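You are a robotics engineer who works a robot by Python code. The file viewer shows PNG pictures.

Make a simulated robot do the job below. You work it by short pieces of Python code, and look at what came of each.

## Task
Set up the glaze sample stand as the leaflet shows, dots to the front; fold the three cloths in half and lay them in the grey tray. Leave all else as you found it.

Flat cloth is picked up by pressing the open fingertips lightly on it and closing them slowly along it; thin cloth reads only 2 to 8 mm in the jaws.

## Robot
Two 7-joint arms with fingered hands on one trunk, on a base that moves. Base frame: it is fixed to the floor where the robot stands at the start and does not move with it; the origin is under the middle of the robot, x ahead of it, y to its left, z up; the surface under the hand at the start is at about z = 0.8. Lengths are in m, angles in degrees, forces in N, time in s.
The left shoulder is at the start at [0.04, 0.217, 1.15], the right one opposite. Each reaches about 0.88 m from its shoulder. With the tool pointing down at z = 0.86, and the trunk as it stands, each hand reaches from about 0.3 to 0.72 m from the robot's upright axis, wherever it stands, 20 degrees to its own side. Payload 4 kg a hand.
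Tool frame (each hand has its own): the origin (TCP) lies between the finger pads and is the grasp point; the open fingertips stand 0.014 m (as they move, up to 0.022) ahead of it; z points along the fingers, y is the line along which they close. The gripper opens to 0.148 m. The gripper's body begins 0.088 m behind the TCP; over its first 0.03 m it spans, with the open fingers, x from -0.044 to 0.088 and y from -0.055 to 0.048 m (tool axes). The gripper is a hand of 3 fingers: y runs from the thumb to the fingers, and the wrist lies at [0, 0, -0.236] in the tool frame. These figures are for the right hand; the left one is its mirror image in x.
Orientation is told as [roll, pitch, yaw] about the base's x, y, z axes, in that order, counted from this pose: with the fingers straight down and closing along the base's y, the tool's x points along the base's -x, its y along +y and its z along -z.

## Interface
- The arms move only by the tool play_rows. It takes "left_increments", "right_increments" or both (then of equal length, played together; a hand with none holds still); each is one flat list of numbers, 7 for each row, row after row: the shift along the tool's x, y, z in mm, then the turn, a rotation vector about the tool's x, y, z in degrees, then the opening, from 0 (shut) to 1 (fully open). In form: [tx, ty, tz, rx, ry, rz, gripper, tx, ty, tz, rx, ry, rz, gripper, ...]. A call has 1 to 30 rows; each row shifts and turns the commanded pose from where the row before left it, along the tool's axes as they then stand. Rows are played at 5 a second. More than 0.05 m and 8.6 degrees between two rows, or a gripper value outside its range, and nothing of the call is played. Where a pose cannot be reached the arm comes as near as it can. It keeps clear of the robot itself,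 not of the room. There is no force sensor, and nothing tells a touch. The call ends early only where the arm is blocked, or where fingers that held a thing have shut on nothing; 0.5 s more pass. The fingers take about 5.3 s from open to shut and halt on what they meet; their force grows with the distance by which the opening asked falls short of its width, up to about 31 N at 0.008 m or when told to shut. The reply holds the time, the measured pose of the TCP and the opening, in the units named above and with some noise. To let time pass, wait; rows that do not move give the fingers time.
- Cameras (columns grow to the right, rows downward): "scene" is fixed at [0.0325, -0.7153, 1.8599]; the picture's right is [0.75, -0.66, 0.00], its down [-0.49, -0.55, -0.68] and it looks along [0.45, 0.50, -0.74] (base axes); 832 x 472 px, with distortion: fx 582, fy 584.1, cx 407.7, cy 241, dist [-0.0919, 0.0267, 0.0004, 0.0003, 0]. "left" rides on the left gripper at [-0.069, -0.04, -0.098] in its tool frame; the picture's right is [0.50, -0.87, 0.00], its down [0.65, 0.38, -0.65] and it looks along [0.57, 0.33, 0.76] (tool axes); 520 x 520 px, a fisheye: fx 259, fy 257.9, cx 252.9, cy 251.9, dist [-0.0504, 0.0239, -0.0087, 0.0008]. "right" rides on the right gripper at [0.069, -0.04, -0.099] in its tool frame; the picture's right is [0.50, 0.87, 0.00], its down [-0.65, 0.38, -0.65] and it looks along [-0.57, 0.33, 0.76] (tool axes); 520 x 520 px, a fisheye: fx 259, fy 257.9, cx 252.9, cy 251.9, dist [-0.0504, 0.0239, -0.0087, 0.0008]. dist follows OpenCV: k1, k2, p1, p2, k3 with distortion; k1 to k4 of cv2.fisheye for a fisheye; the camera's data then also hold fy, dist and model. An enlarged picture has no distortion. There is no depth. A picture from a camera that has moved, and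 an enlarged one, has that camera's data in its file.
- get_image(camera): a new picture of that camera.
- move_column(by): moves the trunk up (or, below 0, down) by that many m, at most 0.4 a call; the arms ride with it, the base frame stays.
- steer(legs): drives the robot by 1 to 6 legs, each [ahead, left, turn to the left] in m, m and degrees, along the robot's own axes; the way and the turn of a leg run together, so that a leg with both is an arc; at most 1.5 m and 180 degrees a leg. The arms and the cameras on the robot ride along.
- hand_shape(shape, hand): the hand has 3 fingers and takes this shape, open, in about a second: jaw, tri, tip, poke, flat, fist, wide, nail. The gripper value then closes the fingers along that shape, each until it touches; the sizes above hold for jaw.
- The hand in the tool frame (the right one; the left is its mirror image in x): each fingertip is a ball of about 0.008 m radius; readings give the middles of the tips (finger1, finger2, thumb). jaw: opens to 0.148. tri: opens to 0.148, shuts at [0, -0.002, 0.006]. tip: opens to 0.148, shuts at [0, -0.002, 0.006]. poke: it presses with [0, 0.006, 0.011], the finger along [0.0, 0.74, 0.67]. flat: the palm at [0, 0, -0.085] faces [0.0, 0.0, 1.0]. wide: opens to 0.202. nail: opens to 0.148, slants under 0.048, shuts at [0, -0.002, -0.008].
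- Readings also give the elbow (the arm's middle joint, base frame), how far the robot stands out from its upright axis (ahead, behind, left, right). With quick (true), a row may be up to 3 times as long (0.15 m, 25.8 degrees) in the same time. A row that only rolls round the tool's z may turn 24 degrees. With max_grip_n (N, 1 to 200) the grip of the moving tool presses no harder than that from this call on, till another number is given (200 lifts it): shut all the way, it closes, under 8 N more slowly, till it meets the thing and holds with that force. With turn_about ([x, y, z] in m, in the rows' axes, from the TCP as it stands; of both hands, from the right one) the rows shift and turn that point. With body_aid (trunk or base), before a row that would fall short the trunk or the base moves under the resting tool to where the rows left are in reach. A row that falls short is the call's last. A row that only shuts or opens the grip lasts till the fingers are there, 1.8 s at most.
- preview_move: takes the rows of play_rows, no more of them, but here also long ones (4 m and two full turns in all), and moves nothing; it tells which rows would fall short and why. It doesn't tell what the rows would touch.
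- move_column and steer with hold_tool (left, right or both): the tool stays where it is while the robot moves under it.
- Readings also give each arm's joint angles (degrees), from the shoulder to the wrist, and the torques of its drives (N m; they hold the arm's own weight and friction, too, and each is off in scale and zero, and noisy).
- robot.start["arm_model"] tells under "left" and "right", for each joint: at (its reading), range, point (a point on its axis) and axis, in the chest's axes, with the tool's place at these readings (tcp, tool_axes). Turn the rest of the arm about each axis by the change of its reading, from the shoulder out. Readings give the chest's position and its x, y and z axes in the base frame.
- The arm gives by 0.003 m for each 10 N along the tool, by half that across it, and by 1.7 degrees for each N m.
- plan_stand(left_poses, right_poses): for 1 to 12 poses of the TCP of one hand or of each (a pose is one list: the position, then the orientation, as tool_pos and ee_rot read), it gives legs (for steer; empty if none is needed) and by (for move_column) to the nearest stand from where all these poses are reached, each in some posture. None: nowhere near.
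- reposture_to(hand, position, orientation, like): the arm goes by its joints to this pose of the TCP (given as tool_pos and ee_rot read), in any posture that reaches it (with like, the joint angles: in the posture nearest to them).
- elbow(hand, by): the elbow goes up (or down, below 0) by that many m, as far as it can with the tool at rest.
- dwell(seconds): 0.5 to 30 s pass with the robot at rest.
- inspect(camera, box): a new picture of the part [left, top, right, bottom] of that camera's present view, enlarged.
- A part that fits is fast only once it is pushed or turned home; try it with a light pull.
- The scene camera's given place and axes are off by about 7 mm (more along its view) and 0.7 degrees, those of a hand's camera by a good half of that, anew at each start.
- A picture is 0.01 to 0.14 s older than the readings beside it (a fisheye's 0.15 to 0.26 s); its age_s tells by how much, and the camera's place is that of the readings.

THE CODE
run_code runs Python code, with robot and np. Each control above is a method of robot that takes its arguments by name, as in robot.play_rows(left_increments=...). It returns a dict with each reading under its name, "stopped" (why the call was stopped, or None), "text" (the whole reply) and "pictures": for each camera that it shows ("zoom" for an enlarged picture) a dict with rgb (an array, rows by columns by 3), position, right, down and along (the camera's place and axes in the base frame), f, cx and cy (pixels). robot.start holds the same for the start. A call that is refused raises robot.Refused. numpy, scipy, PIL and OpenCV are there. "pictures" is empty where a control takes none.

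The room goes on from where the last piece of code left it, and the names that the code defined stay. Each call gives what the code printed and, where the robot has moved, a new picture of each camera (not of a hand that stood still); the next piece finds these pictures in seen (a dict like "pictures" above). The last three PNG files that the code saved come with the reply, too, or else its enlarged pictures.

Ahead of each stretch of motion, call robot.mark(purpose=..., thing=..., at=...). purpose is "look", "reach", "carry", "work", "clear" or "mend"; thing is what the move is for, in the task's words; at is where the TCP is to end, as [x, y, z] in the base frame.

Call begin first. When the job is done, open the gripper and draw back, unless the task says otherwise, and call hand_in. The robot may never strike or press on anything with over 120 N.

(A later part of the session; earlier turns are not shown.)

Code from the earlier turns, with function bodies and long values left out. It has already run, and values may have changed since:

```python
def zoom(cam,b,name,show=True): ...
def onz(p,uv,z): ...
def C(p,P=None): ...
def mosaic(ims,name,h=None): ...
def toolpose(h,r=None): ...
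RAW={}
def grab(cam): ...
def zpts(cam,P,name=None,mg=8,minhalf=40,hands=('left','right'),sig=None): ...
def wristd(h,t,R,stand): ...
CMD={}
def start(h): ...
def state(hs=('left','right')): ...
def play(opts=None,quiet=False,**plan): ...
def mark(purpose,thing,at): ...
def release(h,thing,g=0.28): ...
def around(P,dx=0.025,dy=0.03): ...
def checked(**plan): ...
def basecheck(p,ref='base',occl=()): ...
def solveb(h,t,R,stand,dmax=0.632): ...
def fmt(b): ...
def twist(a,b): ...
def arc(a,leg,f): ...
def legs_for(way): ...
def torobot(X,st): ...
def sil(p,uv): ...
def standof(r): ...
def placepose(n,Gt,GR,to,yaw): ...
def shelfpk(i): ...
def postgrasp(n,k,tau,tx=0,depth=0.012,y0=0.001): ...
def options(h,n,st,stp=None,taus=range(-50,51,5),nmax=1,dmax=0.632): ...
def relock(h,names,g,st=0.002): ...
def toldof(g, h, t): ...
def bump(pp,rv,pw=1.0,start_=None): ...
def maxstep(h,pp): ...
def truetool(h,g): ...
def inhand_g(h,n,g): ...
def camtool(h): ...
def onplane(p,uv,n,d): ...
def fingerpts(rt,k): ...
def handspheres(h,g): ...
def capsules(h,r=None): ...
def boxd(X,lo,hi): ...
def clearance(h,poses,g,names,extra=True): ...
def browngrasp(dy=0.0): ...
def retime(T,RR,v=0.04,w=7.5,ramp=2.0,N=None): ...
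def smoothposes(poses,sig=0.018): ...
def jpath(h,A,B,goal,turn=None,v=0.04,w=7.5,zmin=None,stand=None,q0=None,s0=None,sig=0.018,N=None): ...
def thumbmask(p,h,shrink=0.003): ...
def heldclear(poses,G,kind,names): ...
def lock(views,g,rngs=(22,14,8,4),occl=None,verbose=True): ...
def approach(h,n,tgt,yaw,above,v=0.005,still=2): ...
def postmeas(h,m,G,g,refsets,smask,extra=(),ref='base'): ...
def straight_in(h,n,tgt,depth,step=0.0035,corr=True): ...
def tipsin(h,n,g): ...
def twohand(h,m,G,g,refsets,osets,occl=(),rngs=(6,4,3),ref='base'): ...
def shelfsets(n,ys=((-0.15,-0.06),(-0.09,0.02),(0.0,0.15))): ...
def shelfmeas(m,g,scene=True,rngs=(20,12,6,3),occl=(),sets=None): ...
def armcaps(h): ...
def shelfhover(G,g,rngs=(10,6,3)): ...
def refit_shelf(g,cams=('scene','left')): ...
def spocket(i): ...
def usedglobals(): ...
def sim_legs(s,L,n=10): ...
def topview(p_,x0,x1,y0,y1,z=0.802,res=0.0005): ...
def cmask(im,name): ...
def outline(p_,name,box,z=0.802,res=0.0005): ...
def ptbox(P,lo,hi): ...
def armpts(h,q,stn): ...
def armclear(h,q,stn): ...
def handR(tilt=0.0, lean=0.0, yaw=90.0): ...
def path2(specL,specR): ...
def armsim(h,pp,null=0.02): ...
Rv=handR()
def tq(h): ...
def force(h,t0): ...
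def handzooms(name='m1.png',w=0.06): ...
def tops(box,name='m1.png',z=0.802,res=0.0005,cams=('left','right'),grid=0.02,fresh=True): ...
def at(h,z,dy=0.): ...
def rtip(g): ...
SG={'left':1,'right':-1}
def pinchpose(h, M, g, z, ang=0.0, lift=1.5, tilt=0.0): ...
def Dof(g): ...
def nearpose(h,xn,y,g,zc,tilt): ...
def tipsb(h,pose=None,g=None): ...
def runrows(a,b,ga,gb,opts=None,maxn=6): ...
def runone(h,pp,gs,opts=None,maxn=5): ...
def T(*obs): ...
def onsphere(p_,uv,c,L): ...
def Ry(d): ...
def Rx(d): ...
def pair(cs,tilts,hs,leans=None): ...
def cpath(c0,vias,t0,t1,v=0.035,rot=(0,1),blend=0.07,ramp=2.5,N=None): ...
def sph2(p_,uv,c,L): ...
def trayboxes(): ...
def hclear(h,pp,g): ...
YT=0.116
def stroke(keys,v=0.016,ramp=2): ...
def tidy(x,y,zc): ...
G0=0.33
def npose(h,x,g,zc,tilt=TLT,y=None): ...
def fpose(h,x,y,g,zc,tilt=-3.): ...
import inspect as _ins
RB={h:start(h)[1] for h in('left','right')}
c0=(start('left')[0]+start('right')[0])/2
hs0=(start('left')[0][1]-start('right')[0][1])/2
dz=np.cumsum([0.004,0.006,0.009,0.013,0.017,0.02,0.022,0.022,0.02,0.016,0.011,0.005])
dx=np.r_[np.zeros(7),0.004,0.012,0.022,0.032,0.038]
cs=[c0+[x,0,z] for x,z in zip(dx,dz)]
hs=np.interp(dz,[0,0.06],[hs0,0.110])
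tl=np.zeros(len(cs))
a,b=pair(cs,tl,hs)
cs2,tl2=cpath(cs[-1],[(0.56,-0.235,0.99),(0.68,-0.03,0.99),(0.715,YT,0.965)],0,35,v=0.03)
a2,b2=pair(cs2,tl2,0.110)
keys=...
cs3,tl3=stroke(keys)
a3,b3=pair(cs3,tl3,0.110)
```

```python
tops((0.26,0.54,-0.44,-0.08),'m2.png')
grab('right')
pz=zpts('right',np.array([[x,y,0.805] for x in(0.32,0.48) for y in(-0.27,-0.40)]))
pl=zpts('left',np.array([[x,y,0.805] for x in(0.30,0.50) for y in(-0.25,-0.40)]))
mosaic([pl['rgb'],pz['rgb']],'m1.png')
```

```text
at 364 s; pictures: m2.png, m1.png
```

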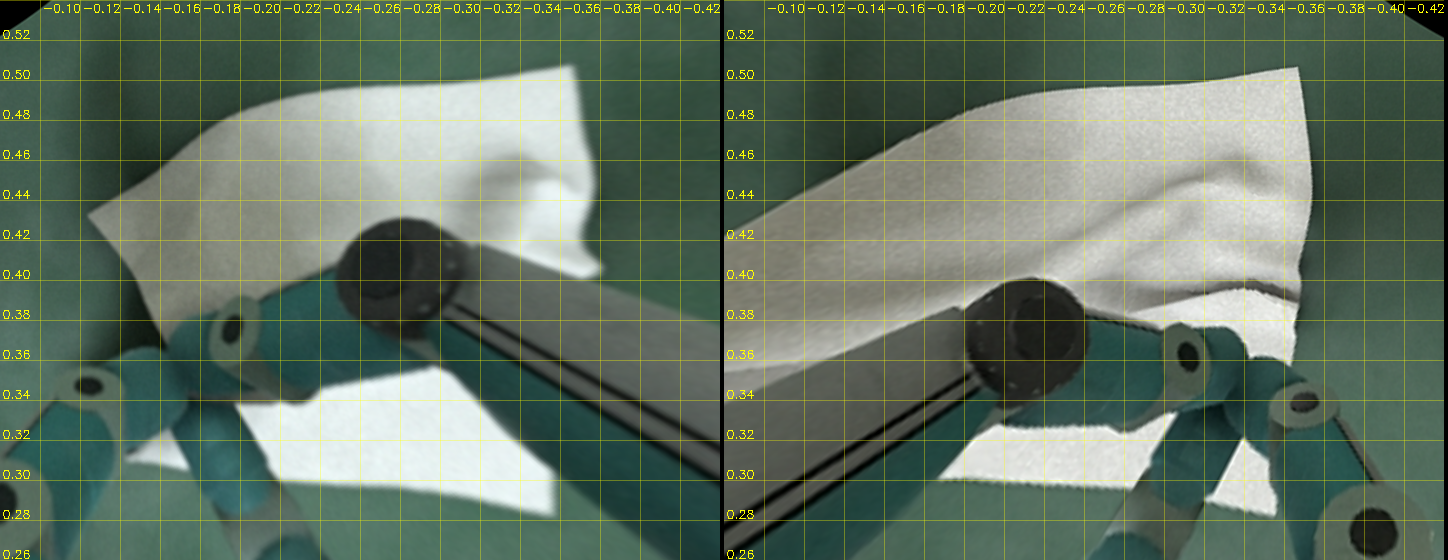

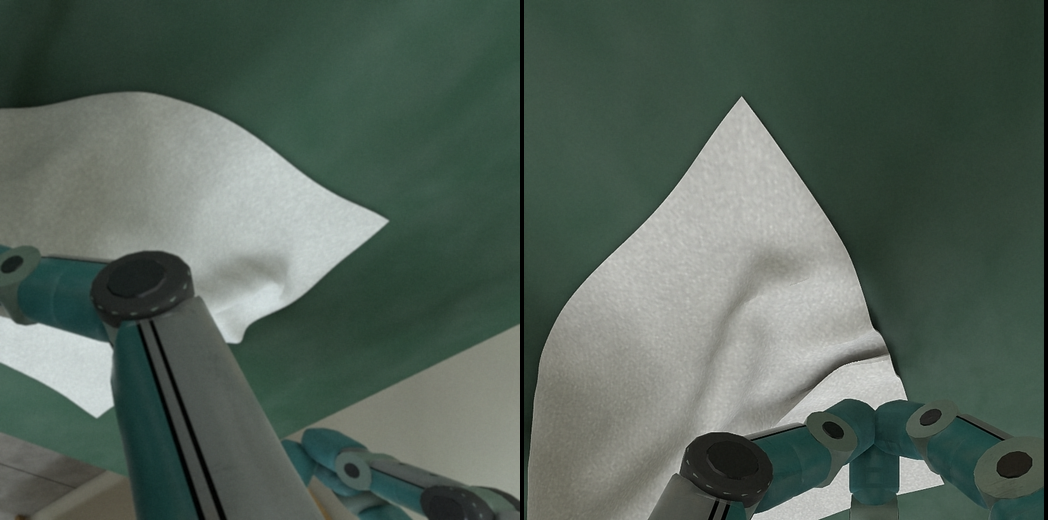

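```python
print(T((pl,(237,343)),(pz,(364,354))))
print(T((pl,(389,221)),(pz,(742-524,96))))
pz2=zpts('right',np.array([[x,y,0.81] for x in(0.37,0.46) for y in(-0.30,-0.37)]))
pl2=zpts('left',np.array([[x,y,0.81] for x in(0.37,0.46) for y in(-0.30,-0.37)]))
ps=zpts('scene',np.array([[x,y,0.81] for x in(0.28,0.52) for y in(-0.12,-0.40)]))
mosaic([pl2['rgb'],pz2['rgb']],'m1.png');mosaic([ps['rgb']],'m2.png')
```

```text
(array([ 0.4001, -0.3685,  0.8136]), np.float64(7.2))
(array([ 0.5066, -0.3669,  0.8018]), np.float64(0.3))
at 364 s; pictures: m1.png, m2.png
```

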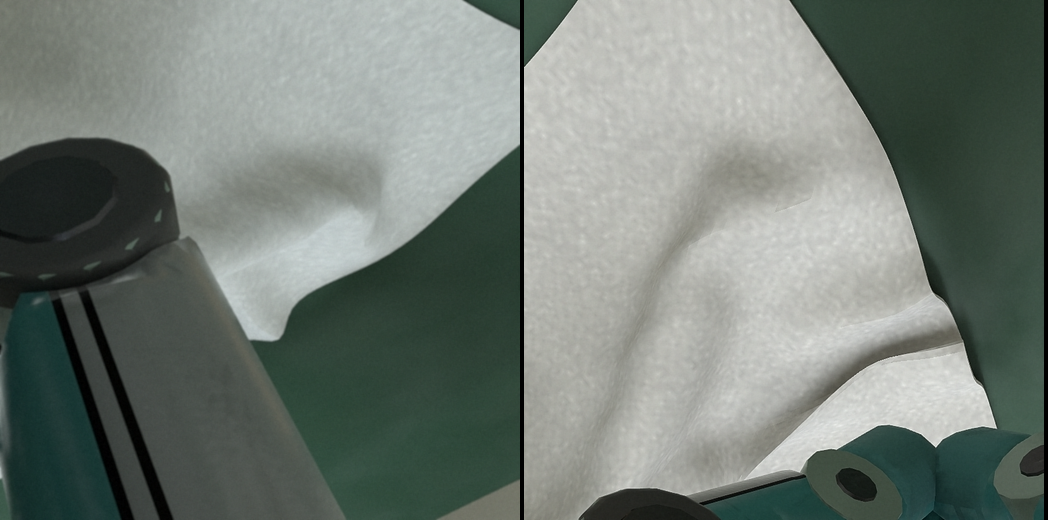

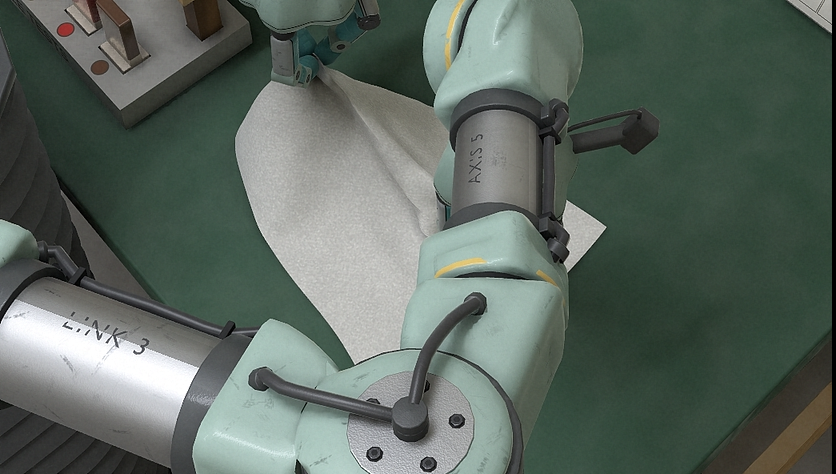

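```python
CMD['right']=toolpose('right')
yR=-0.346
tgt=npose('right',0.376,G0,0.8080,tilt=2.0,y=yR)
t0,R0_=start('right')
N=11
u=np.array([0.03,0.10,0.21,0.35,0.50,0.65,0.78,0.88,0.945,0.98,1.0]);ux=np.minimum(1,u/0.75);ux=ux*ux*(3-2*ux)
from scipy.spatial.transform import Rotation as _Rot, Slerp as _Sl
sl=_Sl([0,1],_Rot.from_matrix([R0_,tgt[1]]))
b=[(np.r_[t0[:2]+(tgt[0][:2]-t0[:2])*x,t0[2]+(tgt[0][2]-t0[2])*z],sl(x).as_matrix()) for x,z in zip(ux,u)]
gs=list(np.minimum(G0,0.045*(np.arange(N)+1)))
print(np.round([t for t,R in b],4),gs)
mark('mend','white cloth',b[-1][0])
print(runone('right',b,gs,dict(max_grip_n=10)))
state();print(tipsb('right'))
handzooms('m1.png')
tops((0.26,0.54,-0.42,-0.08),'m2.png')
```

```text
[[ 0.3994 -0.3635  0.8989]
 [ 0.3996 -0.3634  0.8929]
 [ 0.4003 -0.3632  0.8834]
 [ 0.4014 -0.3628  0.8714]
 [ 0.4027 -0.3624  0.8584]
 [ 0.4036 -0.3621  0.8455]
 [ 0.4038 -0.362   0.8343]
 [ 0.4038 -0.362   0.8257]
 [ 0.4038 -0.362   0.8201]
 [ 0.4038 -0.362   0.8171]
 [ 0.4038 -0.362   0.8154]] [np.float64(0.045), np.float64(0.09), np.float64(0.135), np.float64(0.18), np.float64(0.22499999999999998), np.float64(0.27), np.float64(0.315), np.float64(0.33), np.float64(0.33), np.float64(0.33), np.float64(0.33)]
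True
left [ 0.4001 -0.1423  0.9008] [0.0, -1.9, 60.0] open 0.0129 q [95.7, -13.6, -99.8, 80.9, -113.5, 97.8, 33.9] elbow [0.379, 0.129, 1.184] err [-0.2  0.8 -3.2] [0.15 0.05 0.02]
   tips [[-6.9, 2.6, 3.3], [7.8, 4.2, 3.1], [-0.4, -8.6, 3.0]] tq [24.47, 0.07, 6.31, -0.34, 0.07, 0.05, -0.11]
right [ 0.4042 -0.3621  0.8165] [-0.7, 2.1, 120.0] open 0.0493 q [97.0, 68.0, -118.7, 113.4, -122.4, 81.1, -6.4] elbow [0.192, -0.517, 1.16] err [ 0.4 -0.1  1.1] [ 0.03  0.34 -0.02]
   tips [[28.0, 15.7, 6.1], [-28.4, 15.8, 5.1], [0.3, -32.1, 5.6]] tq [9.33, -3.5, 4.19, -1.09, 0.01, 0.29, 0.09]
t 366.5 base [-0.0078, 0.0284, -0.1] chest [-0.0037, 0.0256, 1.1535] stopped None
[[ 0.4048 -0.3943  0.8112]
 [ 0.3765 -0.3456  0.8102]
 [ 0.4323 -0.3464  0.8113]]
at 367 s; pictures: scene, right, m1.png, m2.png
```

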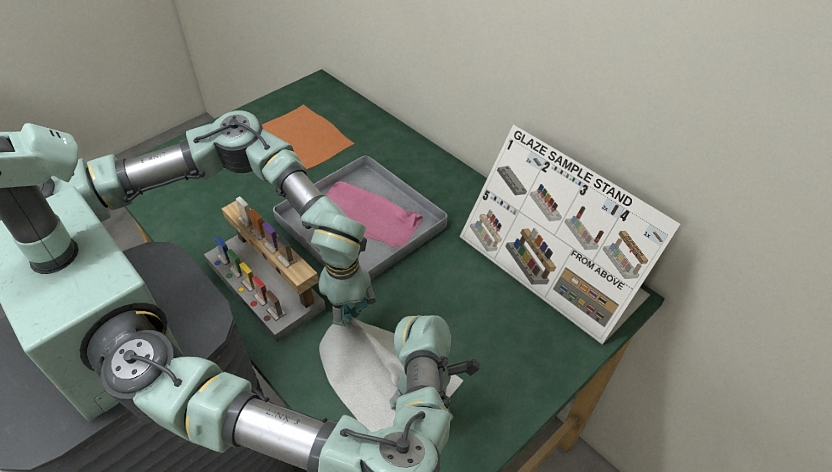

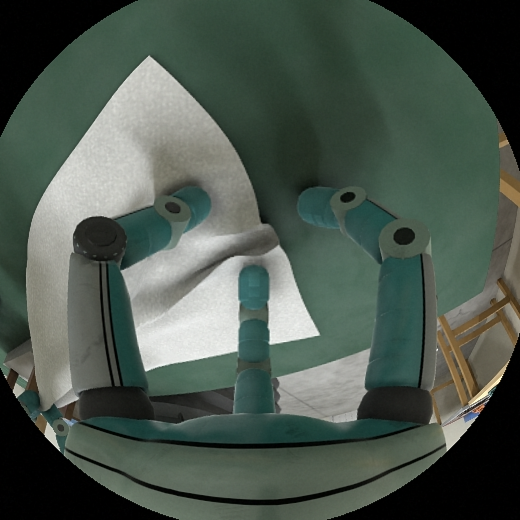

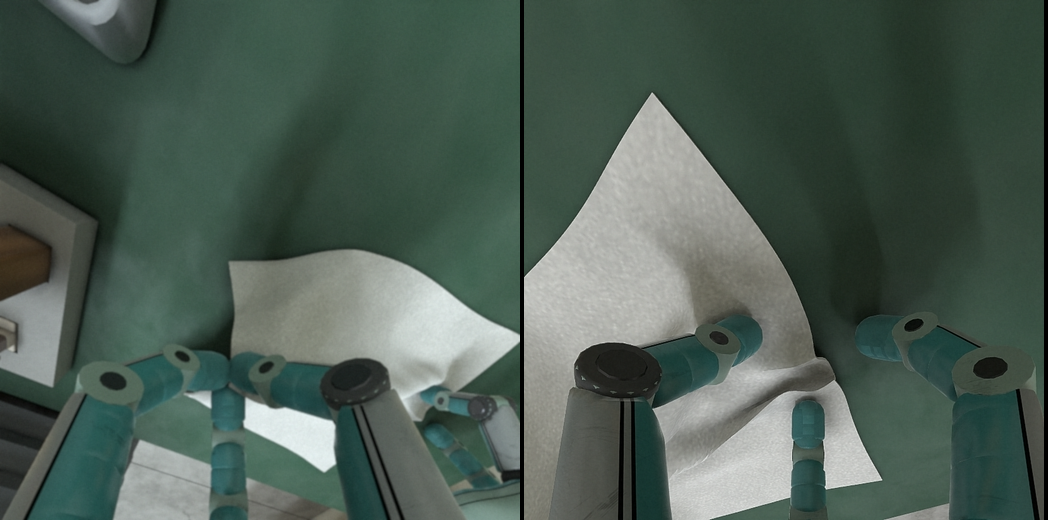

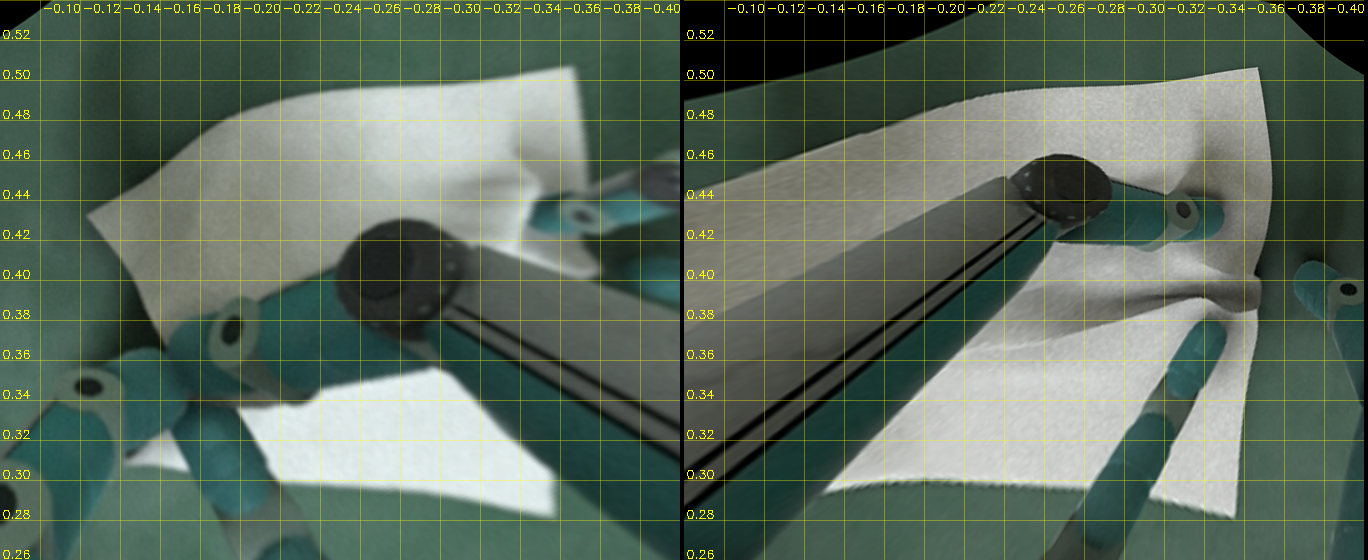

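```python
gs=np.r_[np.arange(0.33,0.07,-0.03),0,0,0,0];es=gs.copy();es[-4:]=[0.05,0.02,0,0]
fs=(0.33-es)/0.33
b=[npose('right',0.378+0.015*min(1,f/0.7),g,0.8075-0.001*f**2,tilt=2.0-1.0*f,y=yR+0.002*f) for g,f in zip(es,fs)]
print(np.round([t for t,R in b],4))
mark('mend','white cloth',b[-1][0])
print(runone('right',b,list(gs),dict(max_grip_n=10)))
state();print(tipsb('right'))
handzooms('m1.png')
tops((0.26,0.54,-0.42,-0.08),'m2.png')
```

```text
[[ 0.4058 -0.362   0.8149]
 [ 0.4059 -0.3607  0.8148]
 [ 0.4059 -0.3594  0.8146]
 [ 0.406  -0.3582  0.8144]
 [ 0.406  -0.3569  0.8143]
 [ 0.406  -0.3556  0.8141]
 [ 0.4061 -0.3543  0.8139]
 [ 0.4061 -0.353   0.8137]
 [ 0.4056 -0.3517  0.8134]
 [ 0.403  -0.35    0.8131]
 [ 0.4011 -0.3487  0.8129]
 [ 0.3998 -0.3478  0.8127]
 [ 0.3998 -0.3478  0.8127]]
True
left [ 0.4002 -0.1425  0.9007] [0.0, -1.9, 60.0] open 0.0129 q [95.7, -13.6, -99.8, 80.9, -113.5, 97.8, 33.9] elbow [0.379, 0.129, 1.184] err [-0.1  0.7 -3.3] [0.15 0.05 0.02]
   tips [[-6.9, 2.6, 3.3], [7.8, 4.2, 3.1], [-0.4, -8.6, 3.0]] tq [24.61, 0.6, 6.16, -0.41, 0.04, -0.06, -0.13]
right [ 0.4005 -0.3484  0.8135] [-0.1, 1.9, 120.0] open 0.0143 q [96.1, 66.5, -118.3, 114.7, -123.1, 81.5, -3.7] elbow [0.201, -0.513, 1.158] err [ 0.7 -0.6  0.8] [-0.1  -0.04 -0.01]
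   tips [[6.3, 2.6, 1.7], [-5.8, 3.4, 2.2], [0.5, -10.5, 3.1]] tq [10.26, -2.28, 2.94, 0.55, 0.47, 0.49, 0.06]
t 369.7 base [-0.0078, 0.0284, -0.1] chest [-0.0036, 0.0255, 1.1535] stopped None
[[ 0.4014 -0.3552  0.812 ]
 [ 0.3947 -0.3451  0.8111]
 [ 0.4099 -0.3437  0.8104]]
at 370 s; pictures: scene, right, m1.png, m2.png
```

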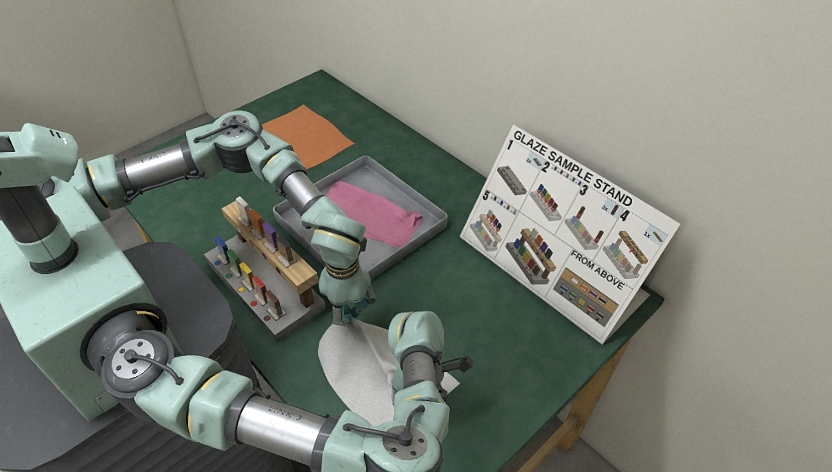

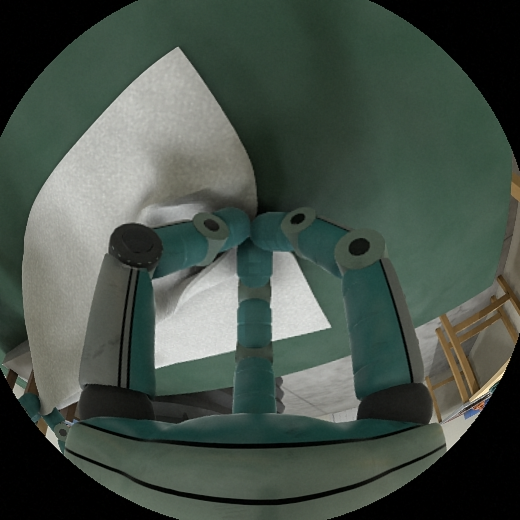

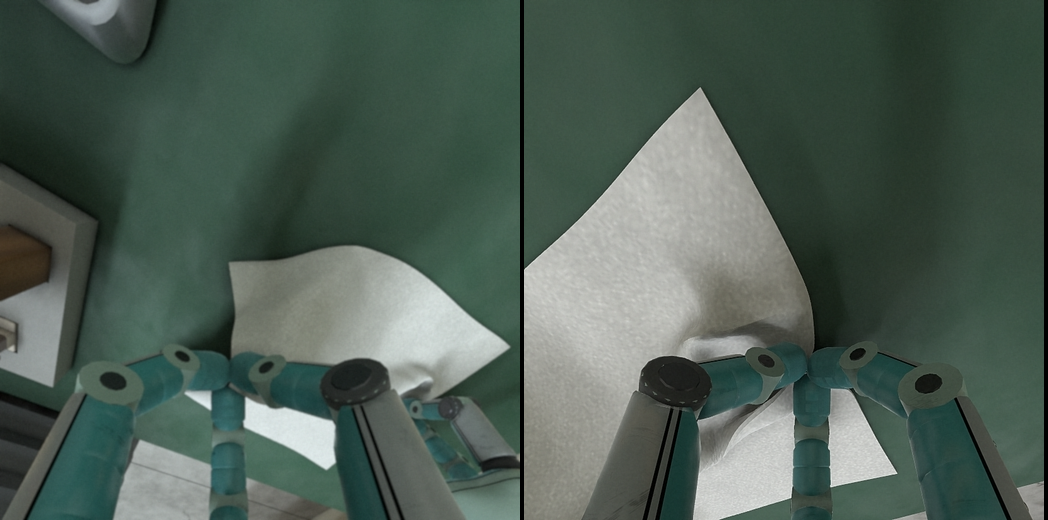

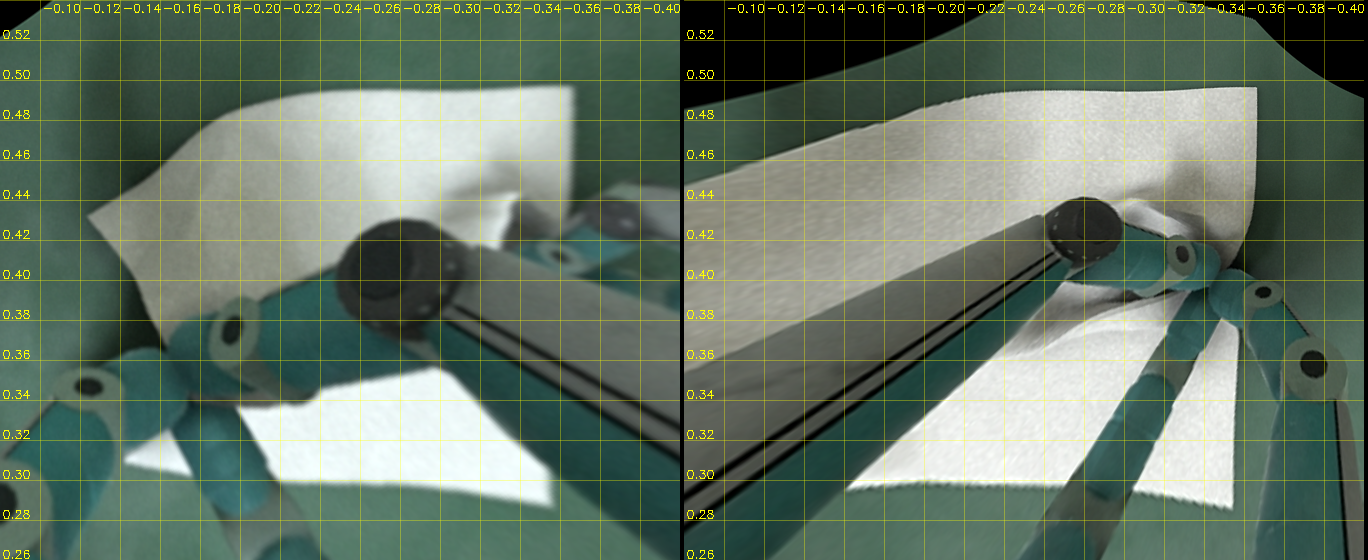

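```python
tL,RL=start('left');tR,RR=start('right')
RB={'left':RL,'right':RR}
dzR=np.cumsum([0.002,0.002,0.003,0.004,0.006,0.008,0.011,0.014,0.016,0.017,0.017,0.017,0.016,0.014,0.010,0.005])
zR=tR[2]+dzR;zend=zR[-1];print(zend,tL)
zL=np.maximum(tL[2],zR);zL=np.convolve(np.r_[zL[0],zL,zL[-1]],[0.25,0.5,0.25],'valid');zL[-1]=zend
dx=np.r_[np.zeros(11),0.004,0.012,0.022,0.032,0.038]
yRr=np.interp(dzR,[0.01,0.12],[tR[1],-0.355])
a=[(np.array([tL[0]+x,tL[1],z]),RL) for x,z in zip(dx,zL)]
b=[(np.array([tR[0]+x,y,z]),RR) for x,y,z in zip(dx,yRr,zR)]
print(np.round([np.linalg.norm(p[0]-q[0]) for p,q in zip(a,b)],3))
mark('work','white cloth',b[-1][0])
print(runrows(a,b,[0]*len(a),[0]*len(b),dict(max_grip_n=10),maxn=1))
state()
```

```text
0.9747226042316472 [ 0.4003 -0.1431  0.904 ]
[0.223 0.223 0.221 0.22  0.218 0.216 0.214 0.211 0.21  0.21  0.211 0.212 0.212 0.212 0.212 0.212]
True
left [ 0.4381 -0.142   0.9717] [0.1, -1.9, 60.0] open 0.0129 q [103.5, -14.0, -97.6, 71.3, -107.6, 103.2, 21.7] elbow [0.371, 0.127, 1.231] err [-0.2  1.2 -3. ] [0.2  0.14 0.02]
   tips [[-6.9, 2.6, 3.3], [7.8, 4.2, 3.1], [-0.4, -8.6, 3.0]] tq [26.09, 1.9, 5.71, -1.94, 0.06, -0.02, -0.13]
right [ 0.4383 -0.355   0.9751] [0.0, 1.8, 120.1] open 0.0101 q [117.1, 64.0, -114.9, 108.0, -114.0, 104.6, -22.0] elbow [0.2, -0.505, 1.227] err [0.5 0.  0.4] [-0.06  0.1   0.09]
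   tips [[4.9, 3.0, 3.0], [-5.8, 3.5, 2.9], [0.6, -10.5, 4.2]] tq [11.73, -7.6, 5.32, -1.86, 0.07, 0.43, 0.02]
t 373.4 base [-0.0078, 0.0284, -0.1] chest [-0.0032, 0.0255, 1.1529] stopped None
at 373 s; pictures: scene, right, left
```

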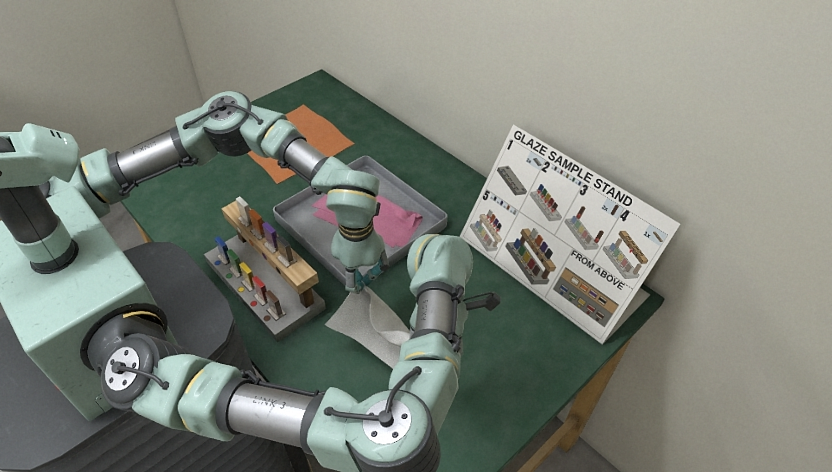

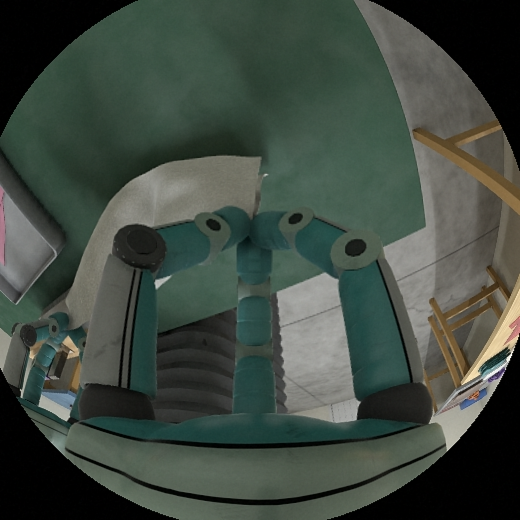

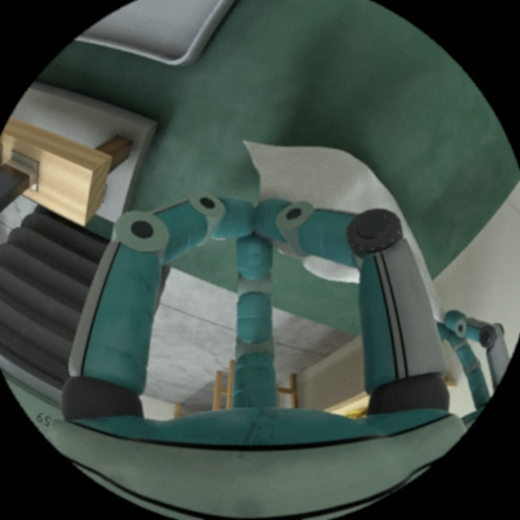

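```python
CMD['left']=toolpose('left')
for c in('left','right','scene'): grab(c)
box=np.array([[x,y,z] for x in(0.38,0.50) for y in(-0.11,-0.385) for z in(0.84,0.97)])
ps=zpts('scene',box);pl=zpts('left',np.array([[x,y,z] for x in(0.39,0.50) for y in(-0.12,-0.385) for z in(0.84,0.88)]));pz=zpts('right',np.array([[x,y,z] for x in(0.39,0.50) for y in(-0.12,-0.385) for z in(0.84,0.88)]))
mosaic([pl['rgb'],pz['rgb']],'m1.png');mosaic([ps['rgb']],'m2.png')
```

```text
at 375 s; pictures: m1.png, m2.png
```

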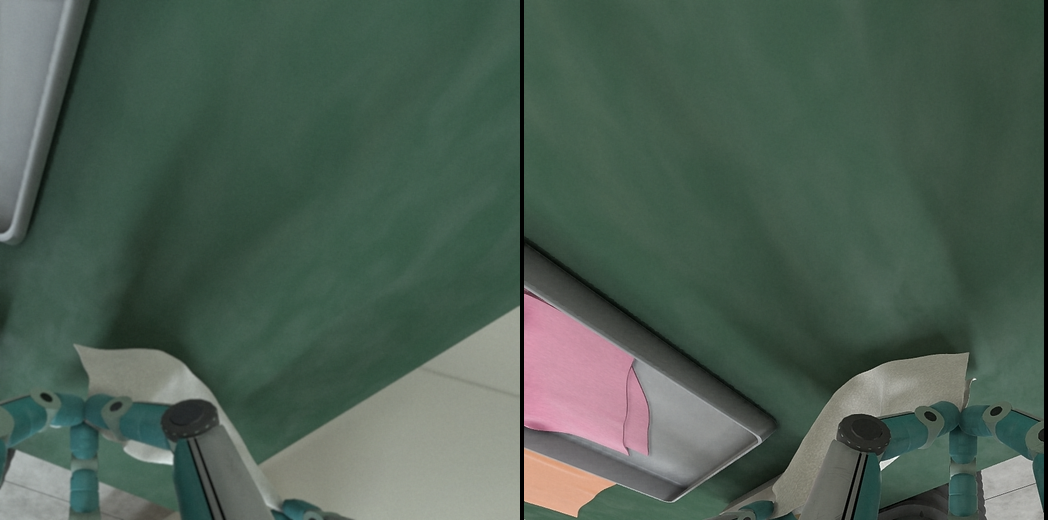

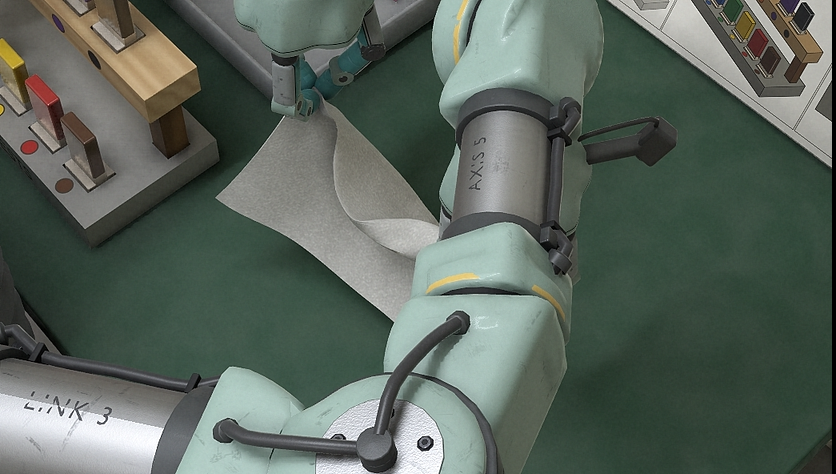

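```python
c0=(start('left')[0]+start('right')[0])/2;hs0=(start('left')[0][1]-start('right')[0][1])/2
print(c0,hs0,start('left')[0],start('right')[0])
cs2,tl2=cpath(c0,[(0.57,-0.235,0.99),(0.68,-0.03,0.99),(0.715,YT,0.965)],0,35,v=0.028,ramp=3.5)
hs=np.interp(np.arange(len(cs2)),[0,10],[hs0,0.111])
a2,b2=pair(cs2,tl2,hs)
for h,pp in(('left',a2),('right',b2)): print(h,armsim(h,pp,0.0),hclear(h,pp,0))
mark('carry','white cloth',a2[-1][0])
print(runrows(a2,b2,[0]*len(a2),[0]*len(a2),dict(max_grip_n=10),maxn=1))
state()
```

```text
[ 0.438  -0.2485  0.9732] 0.1065 [ 0.4381 -0.142   0.9717] [ 0.4378 -0.355   0.9747]
left (np.float64(0.157), array([0.362, 0.396, 1.197])) {}
right (np.float64(0.182), array([ 0.396, -0.199,  1.19 ])) {}
True
left [0.7147 0.2271 0.9661] [-31.6, -17.9, 65.7] open 0.0129 q [99.2, 30.0, -105.5, 78.6, -130.5, 69.9, 9.2] elbow [0.361, 0.402, 1.199] err [-0.3  0.1  1.1] [-0.26  0.16  0.05]
   tips [[-6.9, 2.6, 3.3], [8.1, 4.4, 3.0], [-0.4, -8.6, 3.0]] tq [30.48, -1.61, 6.79, -1.33, -0.38, -0.39, -0.17]
right [0.7147 0.005  0.9653] [-31.5, 18.2, 114.2] open 0.0101 q [97.7, 6.8, -104.3, 65.7, -133.1, 76.9, 16.0] elbow [0.395, -0.204, 1.197] err [-0.3 -0.   0.3] [-0.05  0.12 -0.18]
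   tips [[4.9, 3.0, 3.0], [-5.8, 3.5, 2.9], [0.6, -10.5, 4.2]] tq [20.24, -0.69, 4.13, -2.72, -0.26, 0.16, 0.05]
t 381.1 base [-0.0078, 0.0284, -0.1] chest [-0.0018, 0.0293, 1.1537] stopped None
at 381 s; pictures: scene, right, left
```

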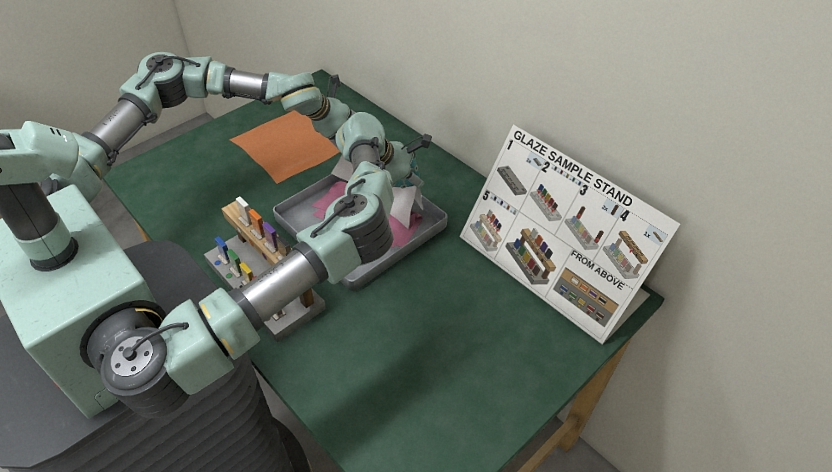

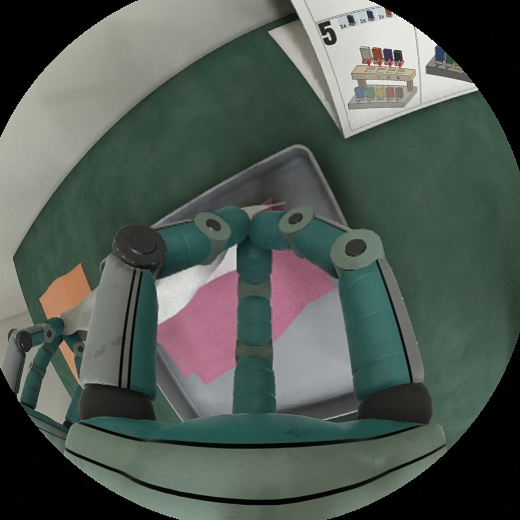

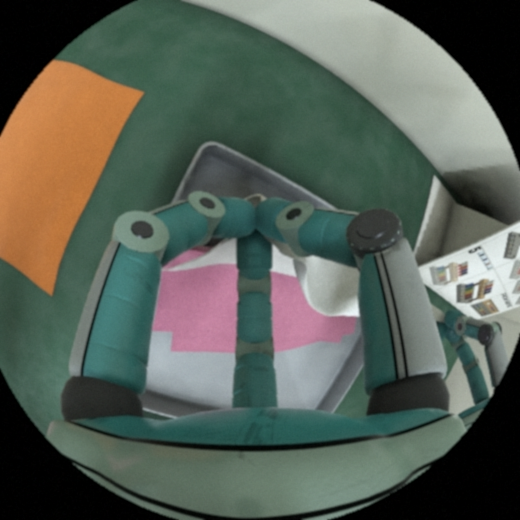

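```python
for c in('left','right','scene'): grab(c)
box=np.array([[x,y,z] for x in(0.66,0.78) for y in(-0.02,0.25) for z in(0.83,0.97)])
ps=zpts('scene',box);
pl=zoom('left',[110,150,410,450],'m3.png');pl['cam']='left';pz=zoom('right',[100,150,400,450],'m3.png');pz['cam']='right'
mosaic([pl['rgb'],pz['rgb']],'m1.png');mosaic([ps['rgb']],'m2.png')
```

```text
m3.png 1.08 times; it has an f, cx and cy of its own (520, 520, 3)
m3.png 1.08 times; it has an f, cx and cy of its own (520, 520, 3)
at 381 s; pictures: m3.png.png, m1.png, m2.png
```

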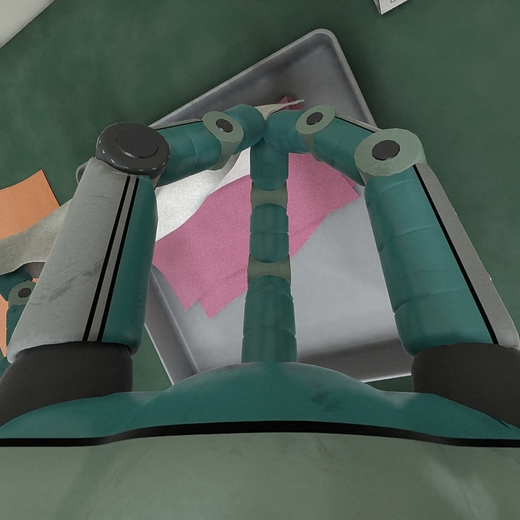

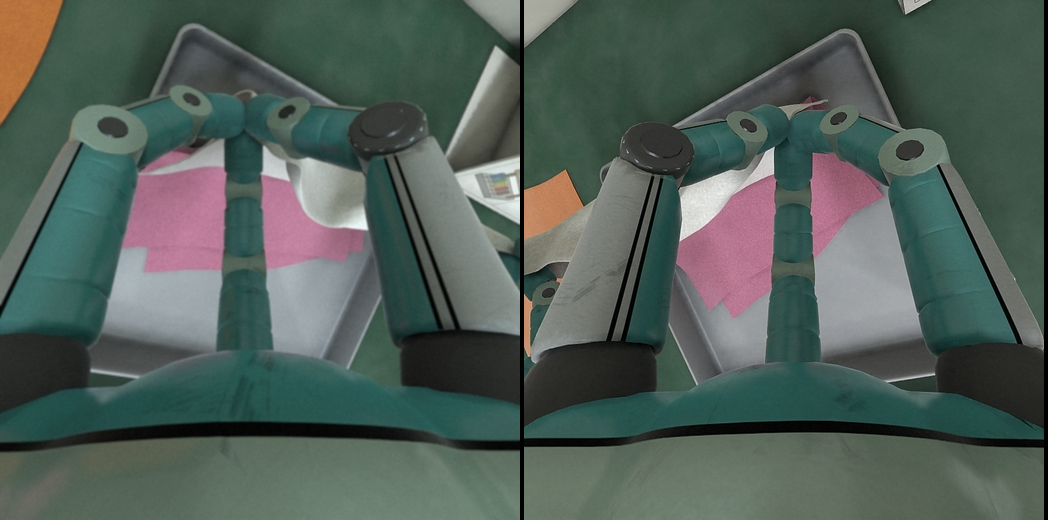

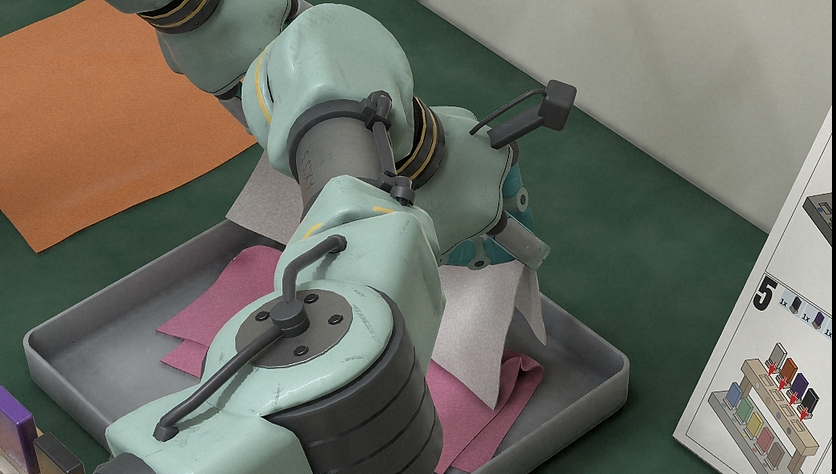

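```python
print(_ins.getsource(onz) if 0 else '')
def ony(pic,uv,y):
    p1=np.array(onz(C(pic),uv,0.8) if 0 else 0)
c_=C(ps)
def ray(pic,uv):
    d=np.array(pic['along'])+np.array(pic['right'])*(uv[0]-pic['cx'])/pic['f']+np.array(pic['down'])*(uv[1]-pic['cy'])/pic['f'];return np.array(pic['position']),d
print(type(c_), list(c_.keys()) if hasattr(c_,'keys') else '')
for nm,uv,ys in(('Rnear',(495,408),(-0.02,-0.01,0.0)),('Rfar',(545,345),(-0.02,-0.01,0.0)),('Lnear',(226,217),(0.23,0.24,0.25))):
    o,d=ray(c_,uv)
    print(nm,[np.round(o+d*(y-o[1])/d[1],3) for y in ys])
print(T((ps,(545,345)),(pz,(828-524,101))))
```

```text
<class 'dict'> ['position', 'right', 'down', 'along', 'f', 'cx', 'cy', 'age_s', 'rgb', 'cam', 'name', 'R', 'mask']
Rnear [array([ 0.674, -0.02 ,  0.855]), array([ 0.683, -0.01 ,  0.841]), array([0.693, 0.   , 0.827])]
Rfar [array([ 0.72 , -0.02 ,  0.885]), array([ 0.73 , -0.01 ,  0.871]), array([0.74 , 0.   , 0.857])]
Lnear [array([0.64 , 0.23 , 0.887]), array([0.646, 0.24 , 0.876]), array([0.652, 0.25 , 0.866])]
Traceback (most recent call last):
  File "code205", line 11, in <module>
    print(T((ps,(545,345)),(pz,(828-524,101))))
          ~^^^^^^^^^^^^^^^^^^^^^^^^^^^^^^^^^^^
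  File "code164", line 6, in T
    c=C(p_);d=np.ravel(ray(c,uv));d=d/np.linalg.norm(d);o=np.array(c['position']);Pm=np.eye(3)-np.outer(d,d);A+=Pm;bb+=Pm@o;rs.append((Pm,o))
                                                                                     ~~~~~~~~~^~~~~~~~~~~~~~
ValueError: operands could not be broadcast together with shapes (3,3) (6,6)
at 381 s; pictures: none, as the robot has not moved
```

```python
import linecache,sys,gc,types
found=[]
for k,v in list(linecache.cache.items()):
    if k.startswith('code') and len(v)>2:
        src=''.join(v[2])
        if 'def ray(' in src: found.append(k)
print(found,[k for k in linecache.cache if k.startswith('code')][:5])
cands=[o for o in gc.get_objects() if isinstance(o,types.FunctionType) and o.__name__=='ray']
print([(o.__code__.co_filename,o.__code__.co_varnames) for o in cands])
users=[(n,f.__code__.co_filename) for n,f in list(globals().items()) if isinstance(f,types.FunctionType) and 'ray' in f.__code__.co_names]
print(users)
import dis
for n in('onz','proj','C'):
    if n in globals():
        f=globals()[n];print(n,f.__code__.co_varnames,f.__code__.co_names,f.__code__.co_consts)
print({k:(v if k not in('rgb','mask') else '') for k,v in C(RAW['scene']).items()})
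print({k:(v if k not in('rgb','mask') else '') for k,v in C(RAW['left']).items()})
```

```text
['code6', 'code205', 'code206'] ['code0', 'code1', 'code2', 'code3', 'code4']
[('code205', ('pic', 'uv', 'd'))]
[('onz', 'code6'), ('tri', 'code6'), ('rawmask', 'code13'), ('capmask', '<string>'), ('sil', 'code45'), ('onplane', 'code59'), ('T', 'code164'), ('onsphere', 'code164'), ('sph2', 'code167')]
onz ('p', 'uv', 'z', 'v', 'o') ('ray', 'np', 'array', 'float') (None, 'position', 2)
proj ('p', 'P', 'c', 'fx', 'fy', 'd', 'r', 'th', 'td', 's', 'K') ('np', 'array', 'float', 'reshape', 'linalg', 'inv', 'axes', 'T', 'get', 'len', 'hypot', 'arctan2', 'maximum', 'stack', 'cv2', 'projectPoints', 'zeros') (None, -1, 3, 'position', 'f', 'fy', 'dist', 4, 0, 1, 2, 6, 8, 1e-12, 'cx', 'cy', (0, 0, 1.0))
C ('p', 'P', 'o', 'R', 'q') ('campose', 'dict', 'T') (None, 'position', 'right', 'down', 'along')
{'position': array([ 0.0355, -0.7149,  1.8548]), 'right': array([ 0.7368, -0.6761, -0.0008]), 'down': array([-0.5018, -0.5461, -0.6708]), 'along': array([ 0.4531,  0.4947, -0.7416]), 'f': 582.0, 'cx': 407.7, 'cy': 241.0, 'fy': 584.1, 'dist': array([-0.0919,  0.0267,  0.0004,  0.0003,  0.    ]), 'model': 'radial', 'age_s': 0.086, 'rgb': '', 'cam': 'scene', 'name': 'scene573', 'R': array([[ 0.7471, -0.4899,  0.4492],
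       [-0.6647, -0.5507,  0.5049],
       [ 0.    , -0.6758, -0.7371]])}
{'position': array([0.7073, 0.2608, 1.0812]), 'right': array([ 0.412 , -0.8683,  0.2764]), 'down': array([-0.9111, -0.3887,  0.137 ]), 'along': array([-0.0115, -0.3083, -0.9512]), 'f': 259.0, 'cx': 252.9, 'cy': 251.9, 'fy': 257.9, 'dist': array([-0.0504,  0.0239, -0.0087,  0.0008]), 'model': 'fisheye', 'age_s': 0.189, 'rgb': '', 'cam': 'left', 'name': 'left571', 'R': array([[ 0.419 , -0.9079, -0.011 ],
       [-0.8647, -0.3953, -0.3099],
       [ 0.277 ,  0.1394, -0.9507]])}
at 381 s; pictures: none, as the robot has not moved
```

```python
import ast
src=''.join(linecache.cache['code6'][2]);tree=ast.parse(src)
for nd in tree.body:
    if isinstance(nd,ast.FunctionDef) and nd.name=='ray':
        s_=ast.get_source_segment(src,nd);print(s_);exec(s_,globals())
print(T((ps,(545,345)),(pz,(828-524,101))))
def getsrc(name):
    for k,v in list(linecache.cache.items())[::-1]:
        if k.startswith('code') and len(v)>2:
            s=''.join(v[2])
            if 'def '+name+'(' in s:
                try:
                    for nd in ast.parse(s).body:
                        if isinstance(nd,ast.FunctionDef) and nd.name==name: return ast.get_source_segment(s,nd)
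                except Exception: pass
print(getsrc('ony') , getsrc('start'), getsrc('play'), getsrc('checked'),getsrc('path'),getsrc('path2'),sep='\n')
```

```text
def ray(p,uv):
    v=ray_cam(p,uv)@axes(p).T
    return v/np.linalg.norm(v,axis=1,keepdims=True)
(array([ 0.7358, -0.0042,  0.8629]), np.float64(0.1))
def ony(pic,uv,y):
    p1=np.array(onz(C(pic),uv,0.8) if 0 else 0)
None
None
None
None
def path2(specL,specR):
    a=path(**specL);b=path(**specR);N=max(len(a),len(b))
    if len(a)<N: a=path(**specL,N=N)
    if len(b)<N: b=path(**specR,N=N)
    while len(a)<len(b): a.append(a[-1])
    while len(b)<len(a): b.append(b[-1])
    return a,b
at 381 s; pictures: none, as the robot has not moved
```

```python
keys=[(0.715,YT,0.965,35),(0.733,YT,0.950,39),(0.736,YT,0.932,40),(0.712,YT,0.920,37),(0.675,YT,0.914,32),(0.640,YT,0.908,26)]
cs3,tl3=stroke(keys,v=0.014);a3,b3=pair(cs3,tl3,0.111)
for h,pp in(('left',a3),('right',b3)): print(h,armsim(h,pp,0.0),hclear(h,pp,0),np.round(max(wristd(h,p) for p in pp),3) if 0 else '')
print(len(a3));print(getsrc('wristd'))
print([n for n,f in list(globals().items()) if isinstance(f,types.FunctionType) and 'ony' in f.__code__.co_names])
for h,pp in(('left',a3),('right',b3)):
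    sh=np.array([-0.0078+0.04,0.0284+SG[h]*0.217,1.15]);print(h,max(np.linalg.norm(t-0.236*R[:,2]-sh) for t,R in pp))
```

```text
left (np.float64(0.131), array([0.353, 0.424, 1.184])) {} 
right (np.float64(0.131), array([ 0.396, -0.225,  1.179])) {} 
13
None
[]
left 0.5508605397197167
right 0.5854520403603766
at 381 s; pictures: none, as the robot has not moved
```

```python
mark('carry','white cloth',a3[-1][0])
print(runrows(a3,b3,[0]*len(a3),[0]*len(a3),dict(max_grip_n=10),maxn=1))
state()
for c in('left','right','scene'): grab(c)
ps=zpts('scene',np.array([[x,y,z] for x in(0.58,0.79) for y in(-0.04,0.27) for z in(0.81,0.9)]))
pl=zpts('left',np.array([[x,y,0.81] for x in(0.62,0.78) for y in(0.03,0.27)]));pz=zpts('right',np.array([[x,y,0.81] for x in(0.62,0.78) for y in(-0.03,0.2)]))
mosaic([pl['rgb'],pz['rgb']],'m1.png');mosaic([ps['rgb']],'m2.png')
```

```text
True
left [0.6396 0.2267 0.9092] [-23.3, -14.3, 63.4] open 0.0129 q [97.2, 34.4, -107.5, 91.5, -131.4, 75.4, 14.0] elbow [0.349, 0.426, 1.185] err [-0.4 -0.3  1.2] [-0.07 -0.09  0.08]
   tips [[-6.9, 2.6, 3.3], [8.1, 4.4, 3.0], [-0.4, -8.6, 3.0]] tq [28.45, -1.14, 6.43, -0.88, -0.22, -0.21, -0.14]
right [0.6401 0.005  0.9084] [-23.1, 14.4, 116.8] open 0.0101 q [95.7, 10.6, -105.9, 79.6, -132.6, 81.8, 22.3] elbow [0.394, -0.228, 1.183] err [ 0.1 -0.   0.4] [-0.1   0.03  0.07]
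   tips [[4.9, 3.0, 3.0], [-5.8, 3.5, 2.9], [0.6, -10.5, 4.2]] tq [20.11, -0.87, 4.81, -1.41, -0.2, 0.22, 0.03]
t 384.3 base [-0.0078, 0.0284, -0.1] chest [-0.0021, 0.0295, 1.1537] stopped None
at 385 s; pictures: scene, right, left, m1.png, m2.png
```

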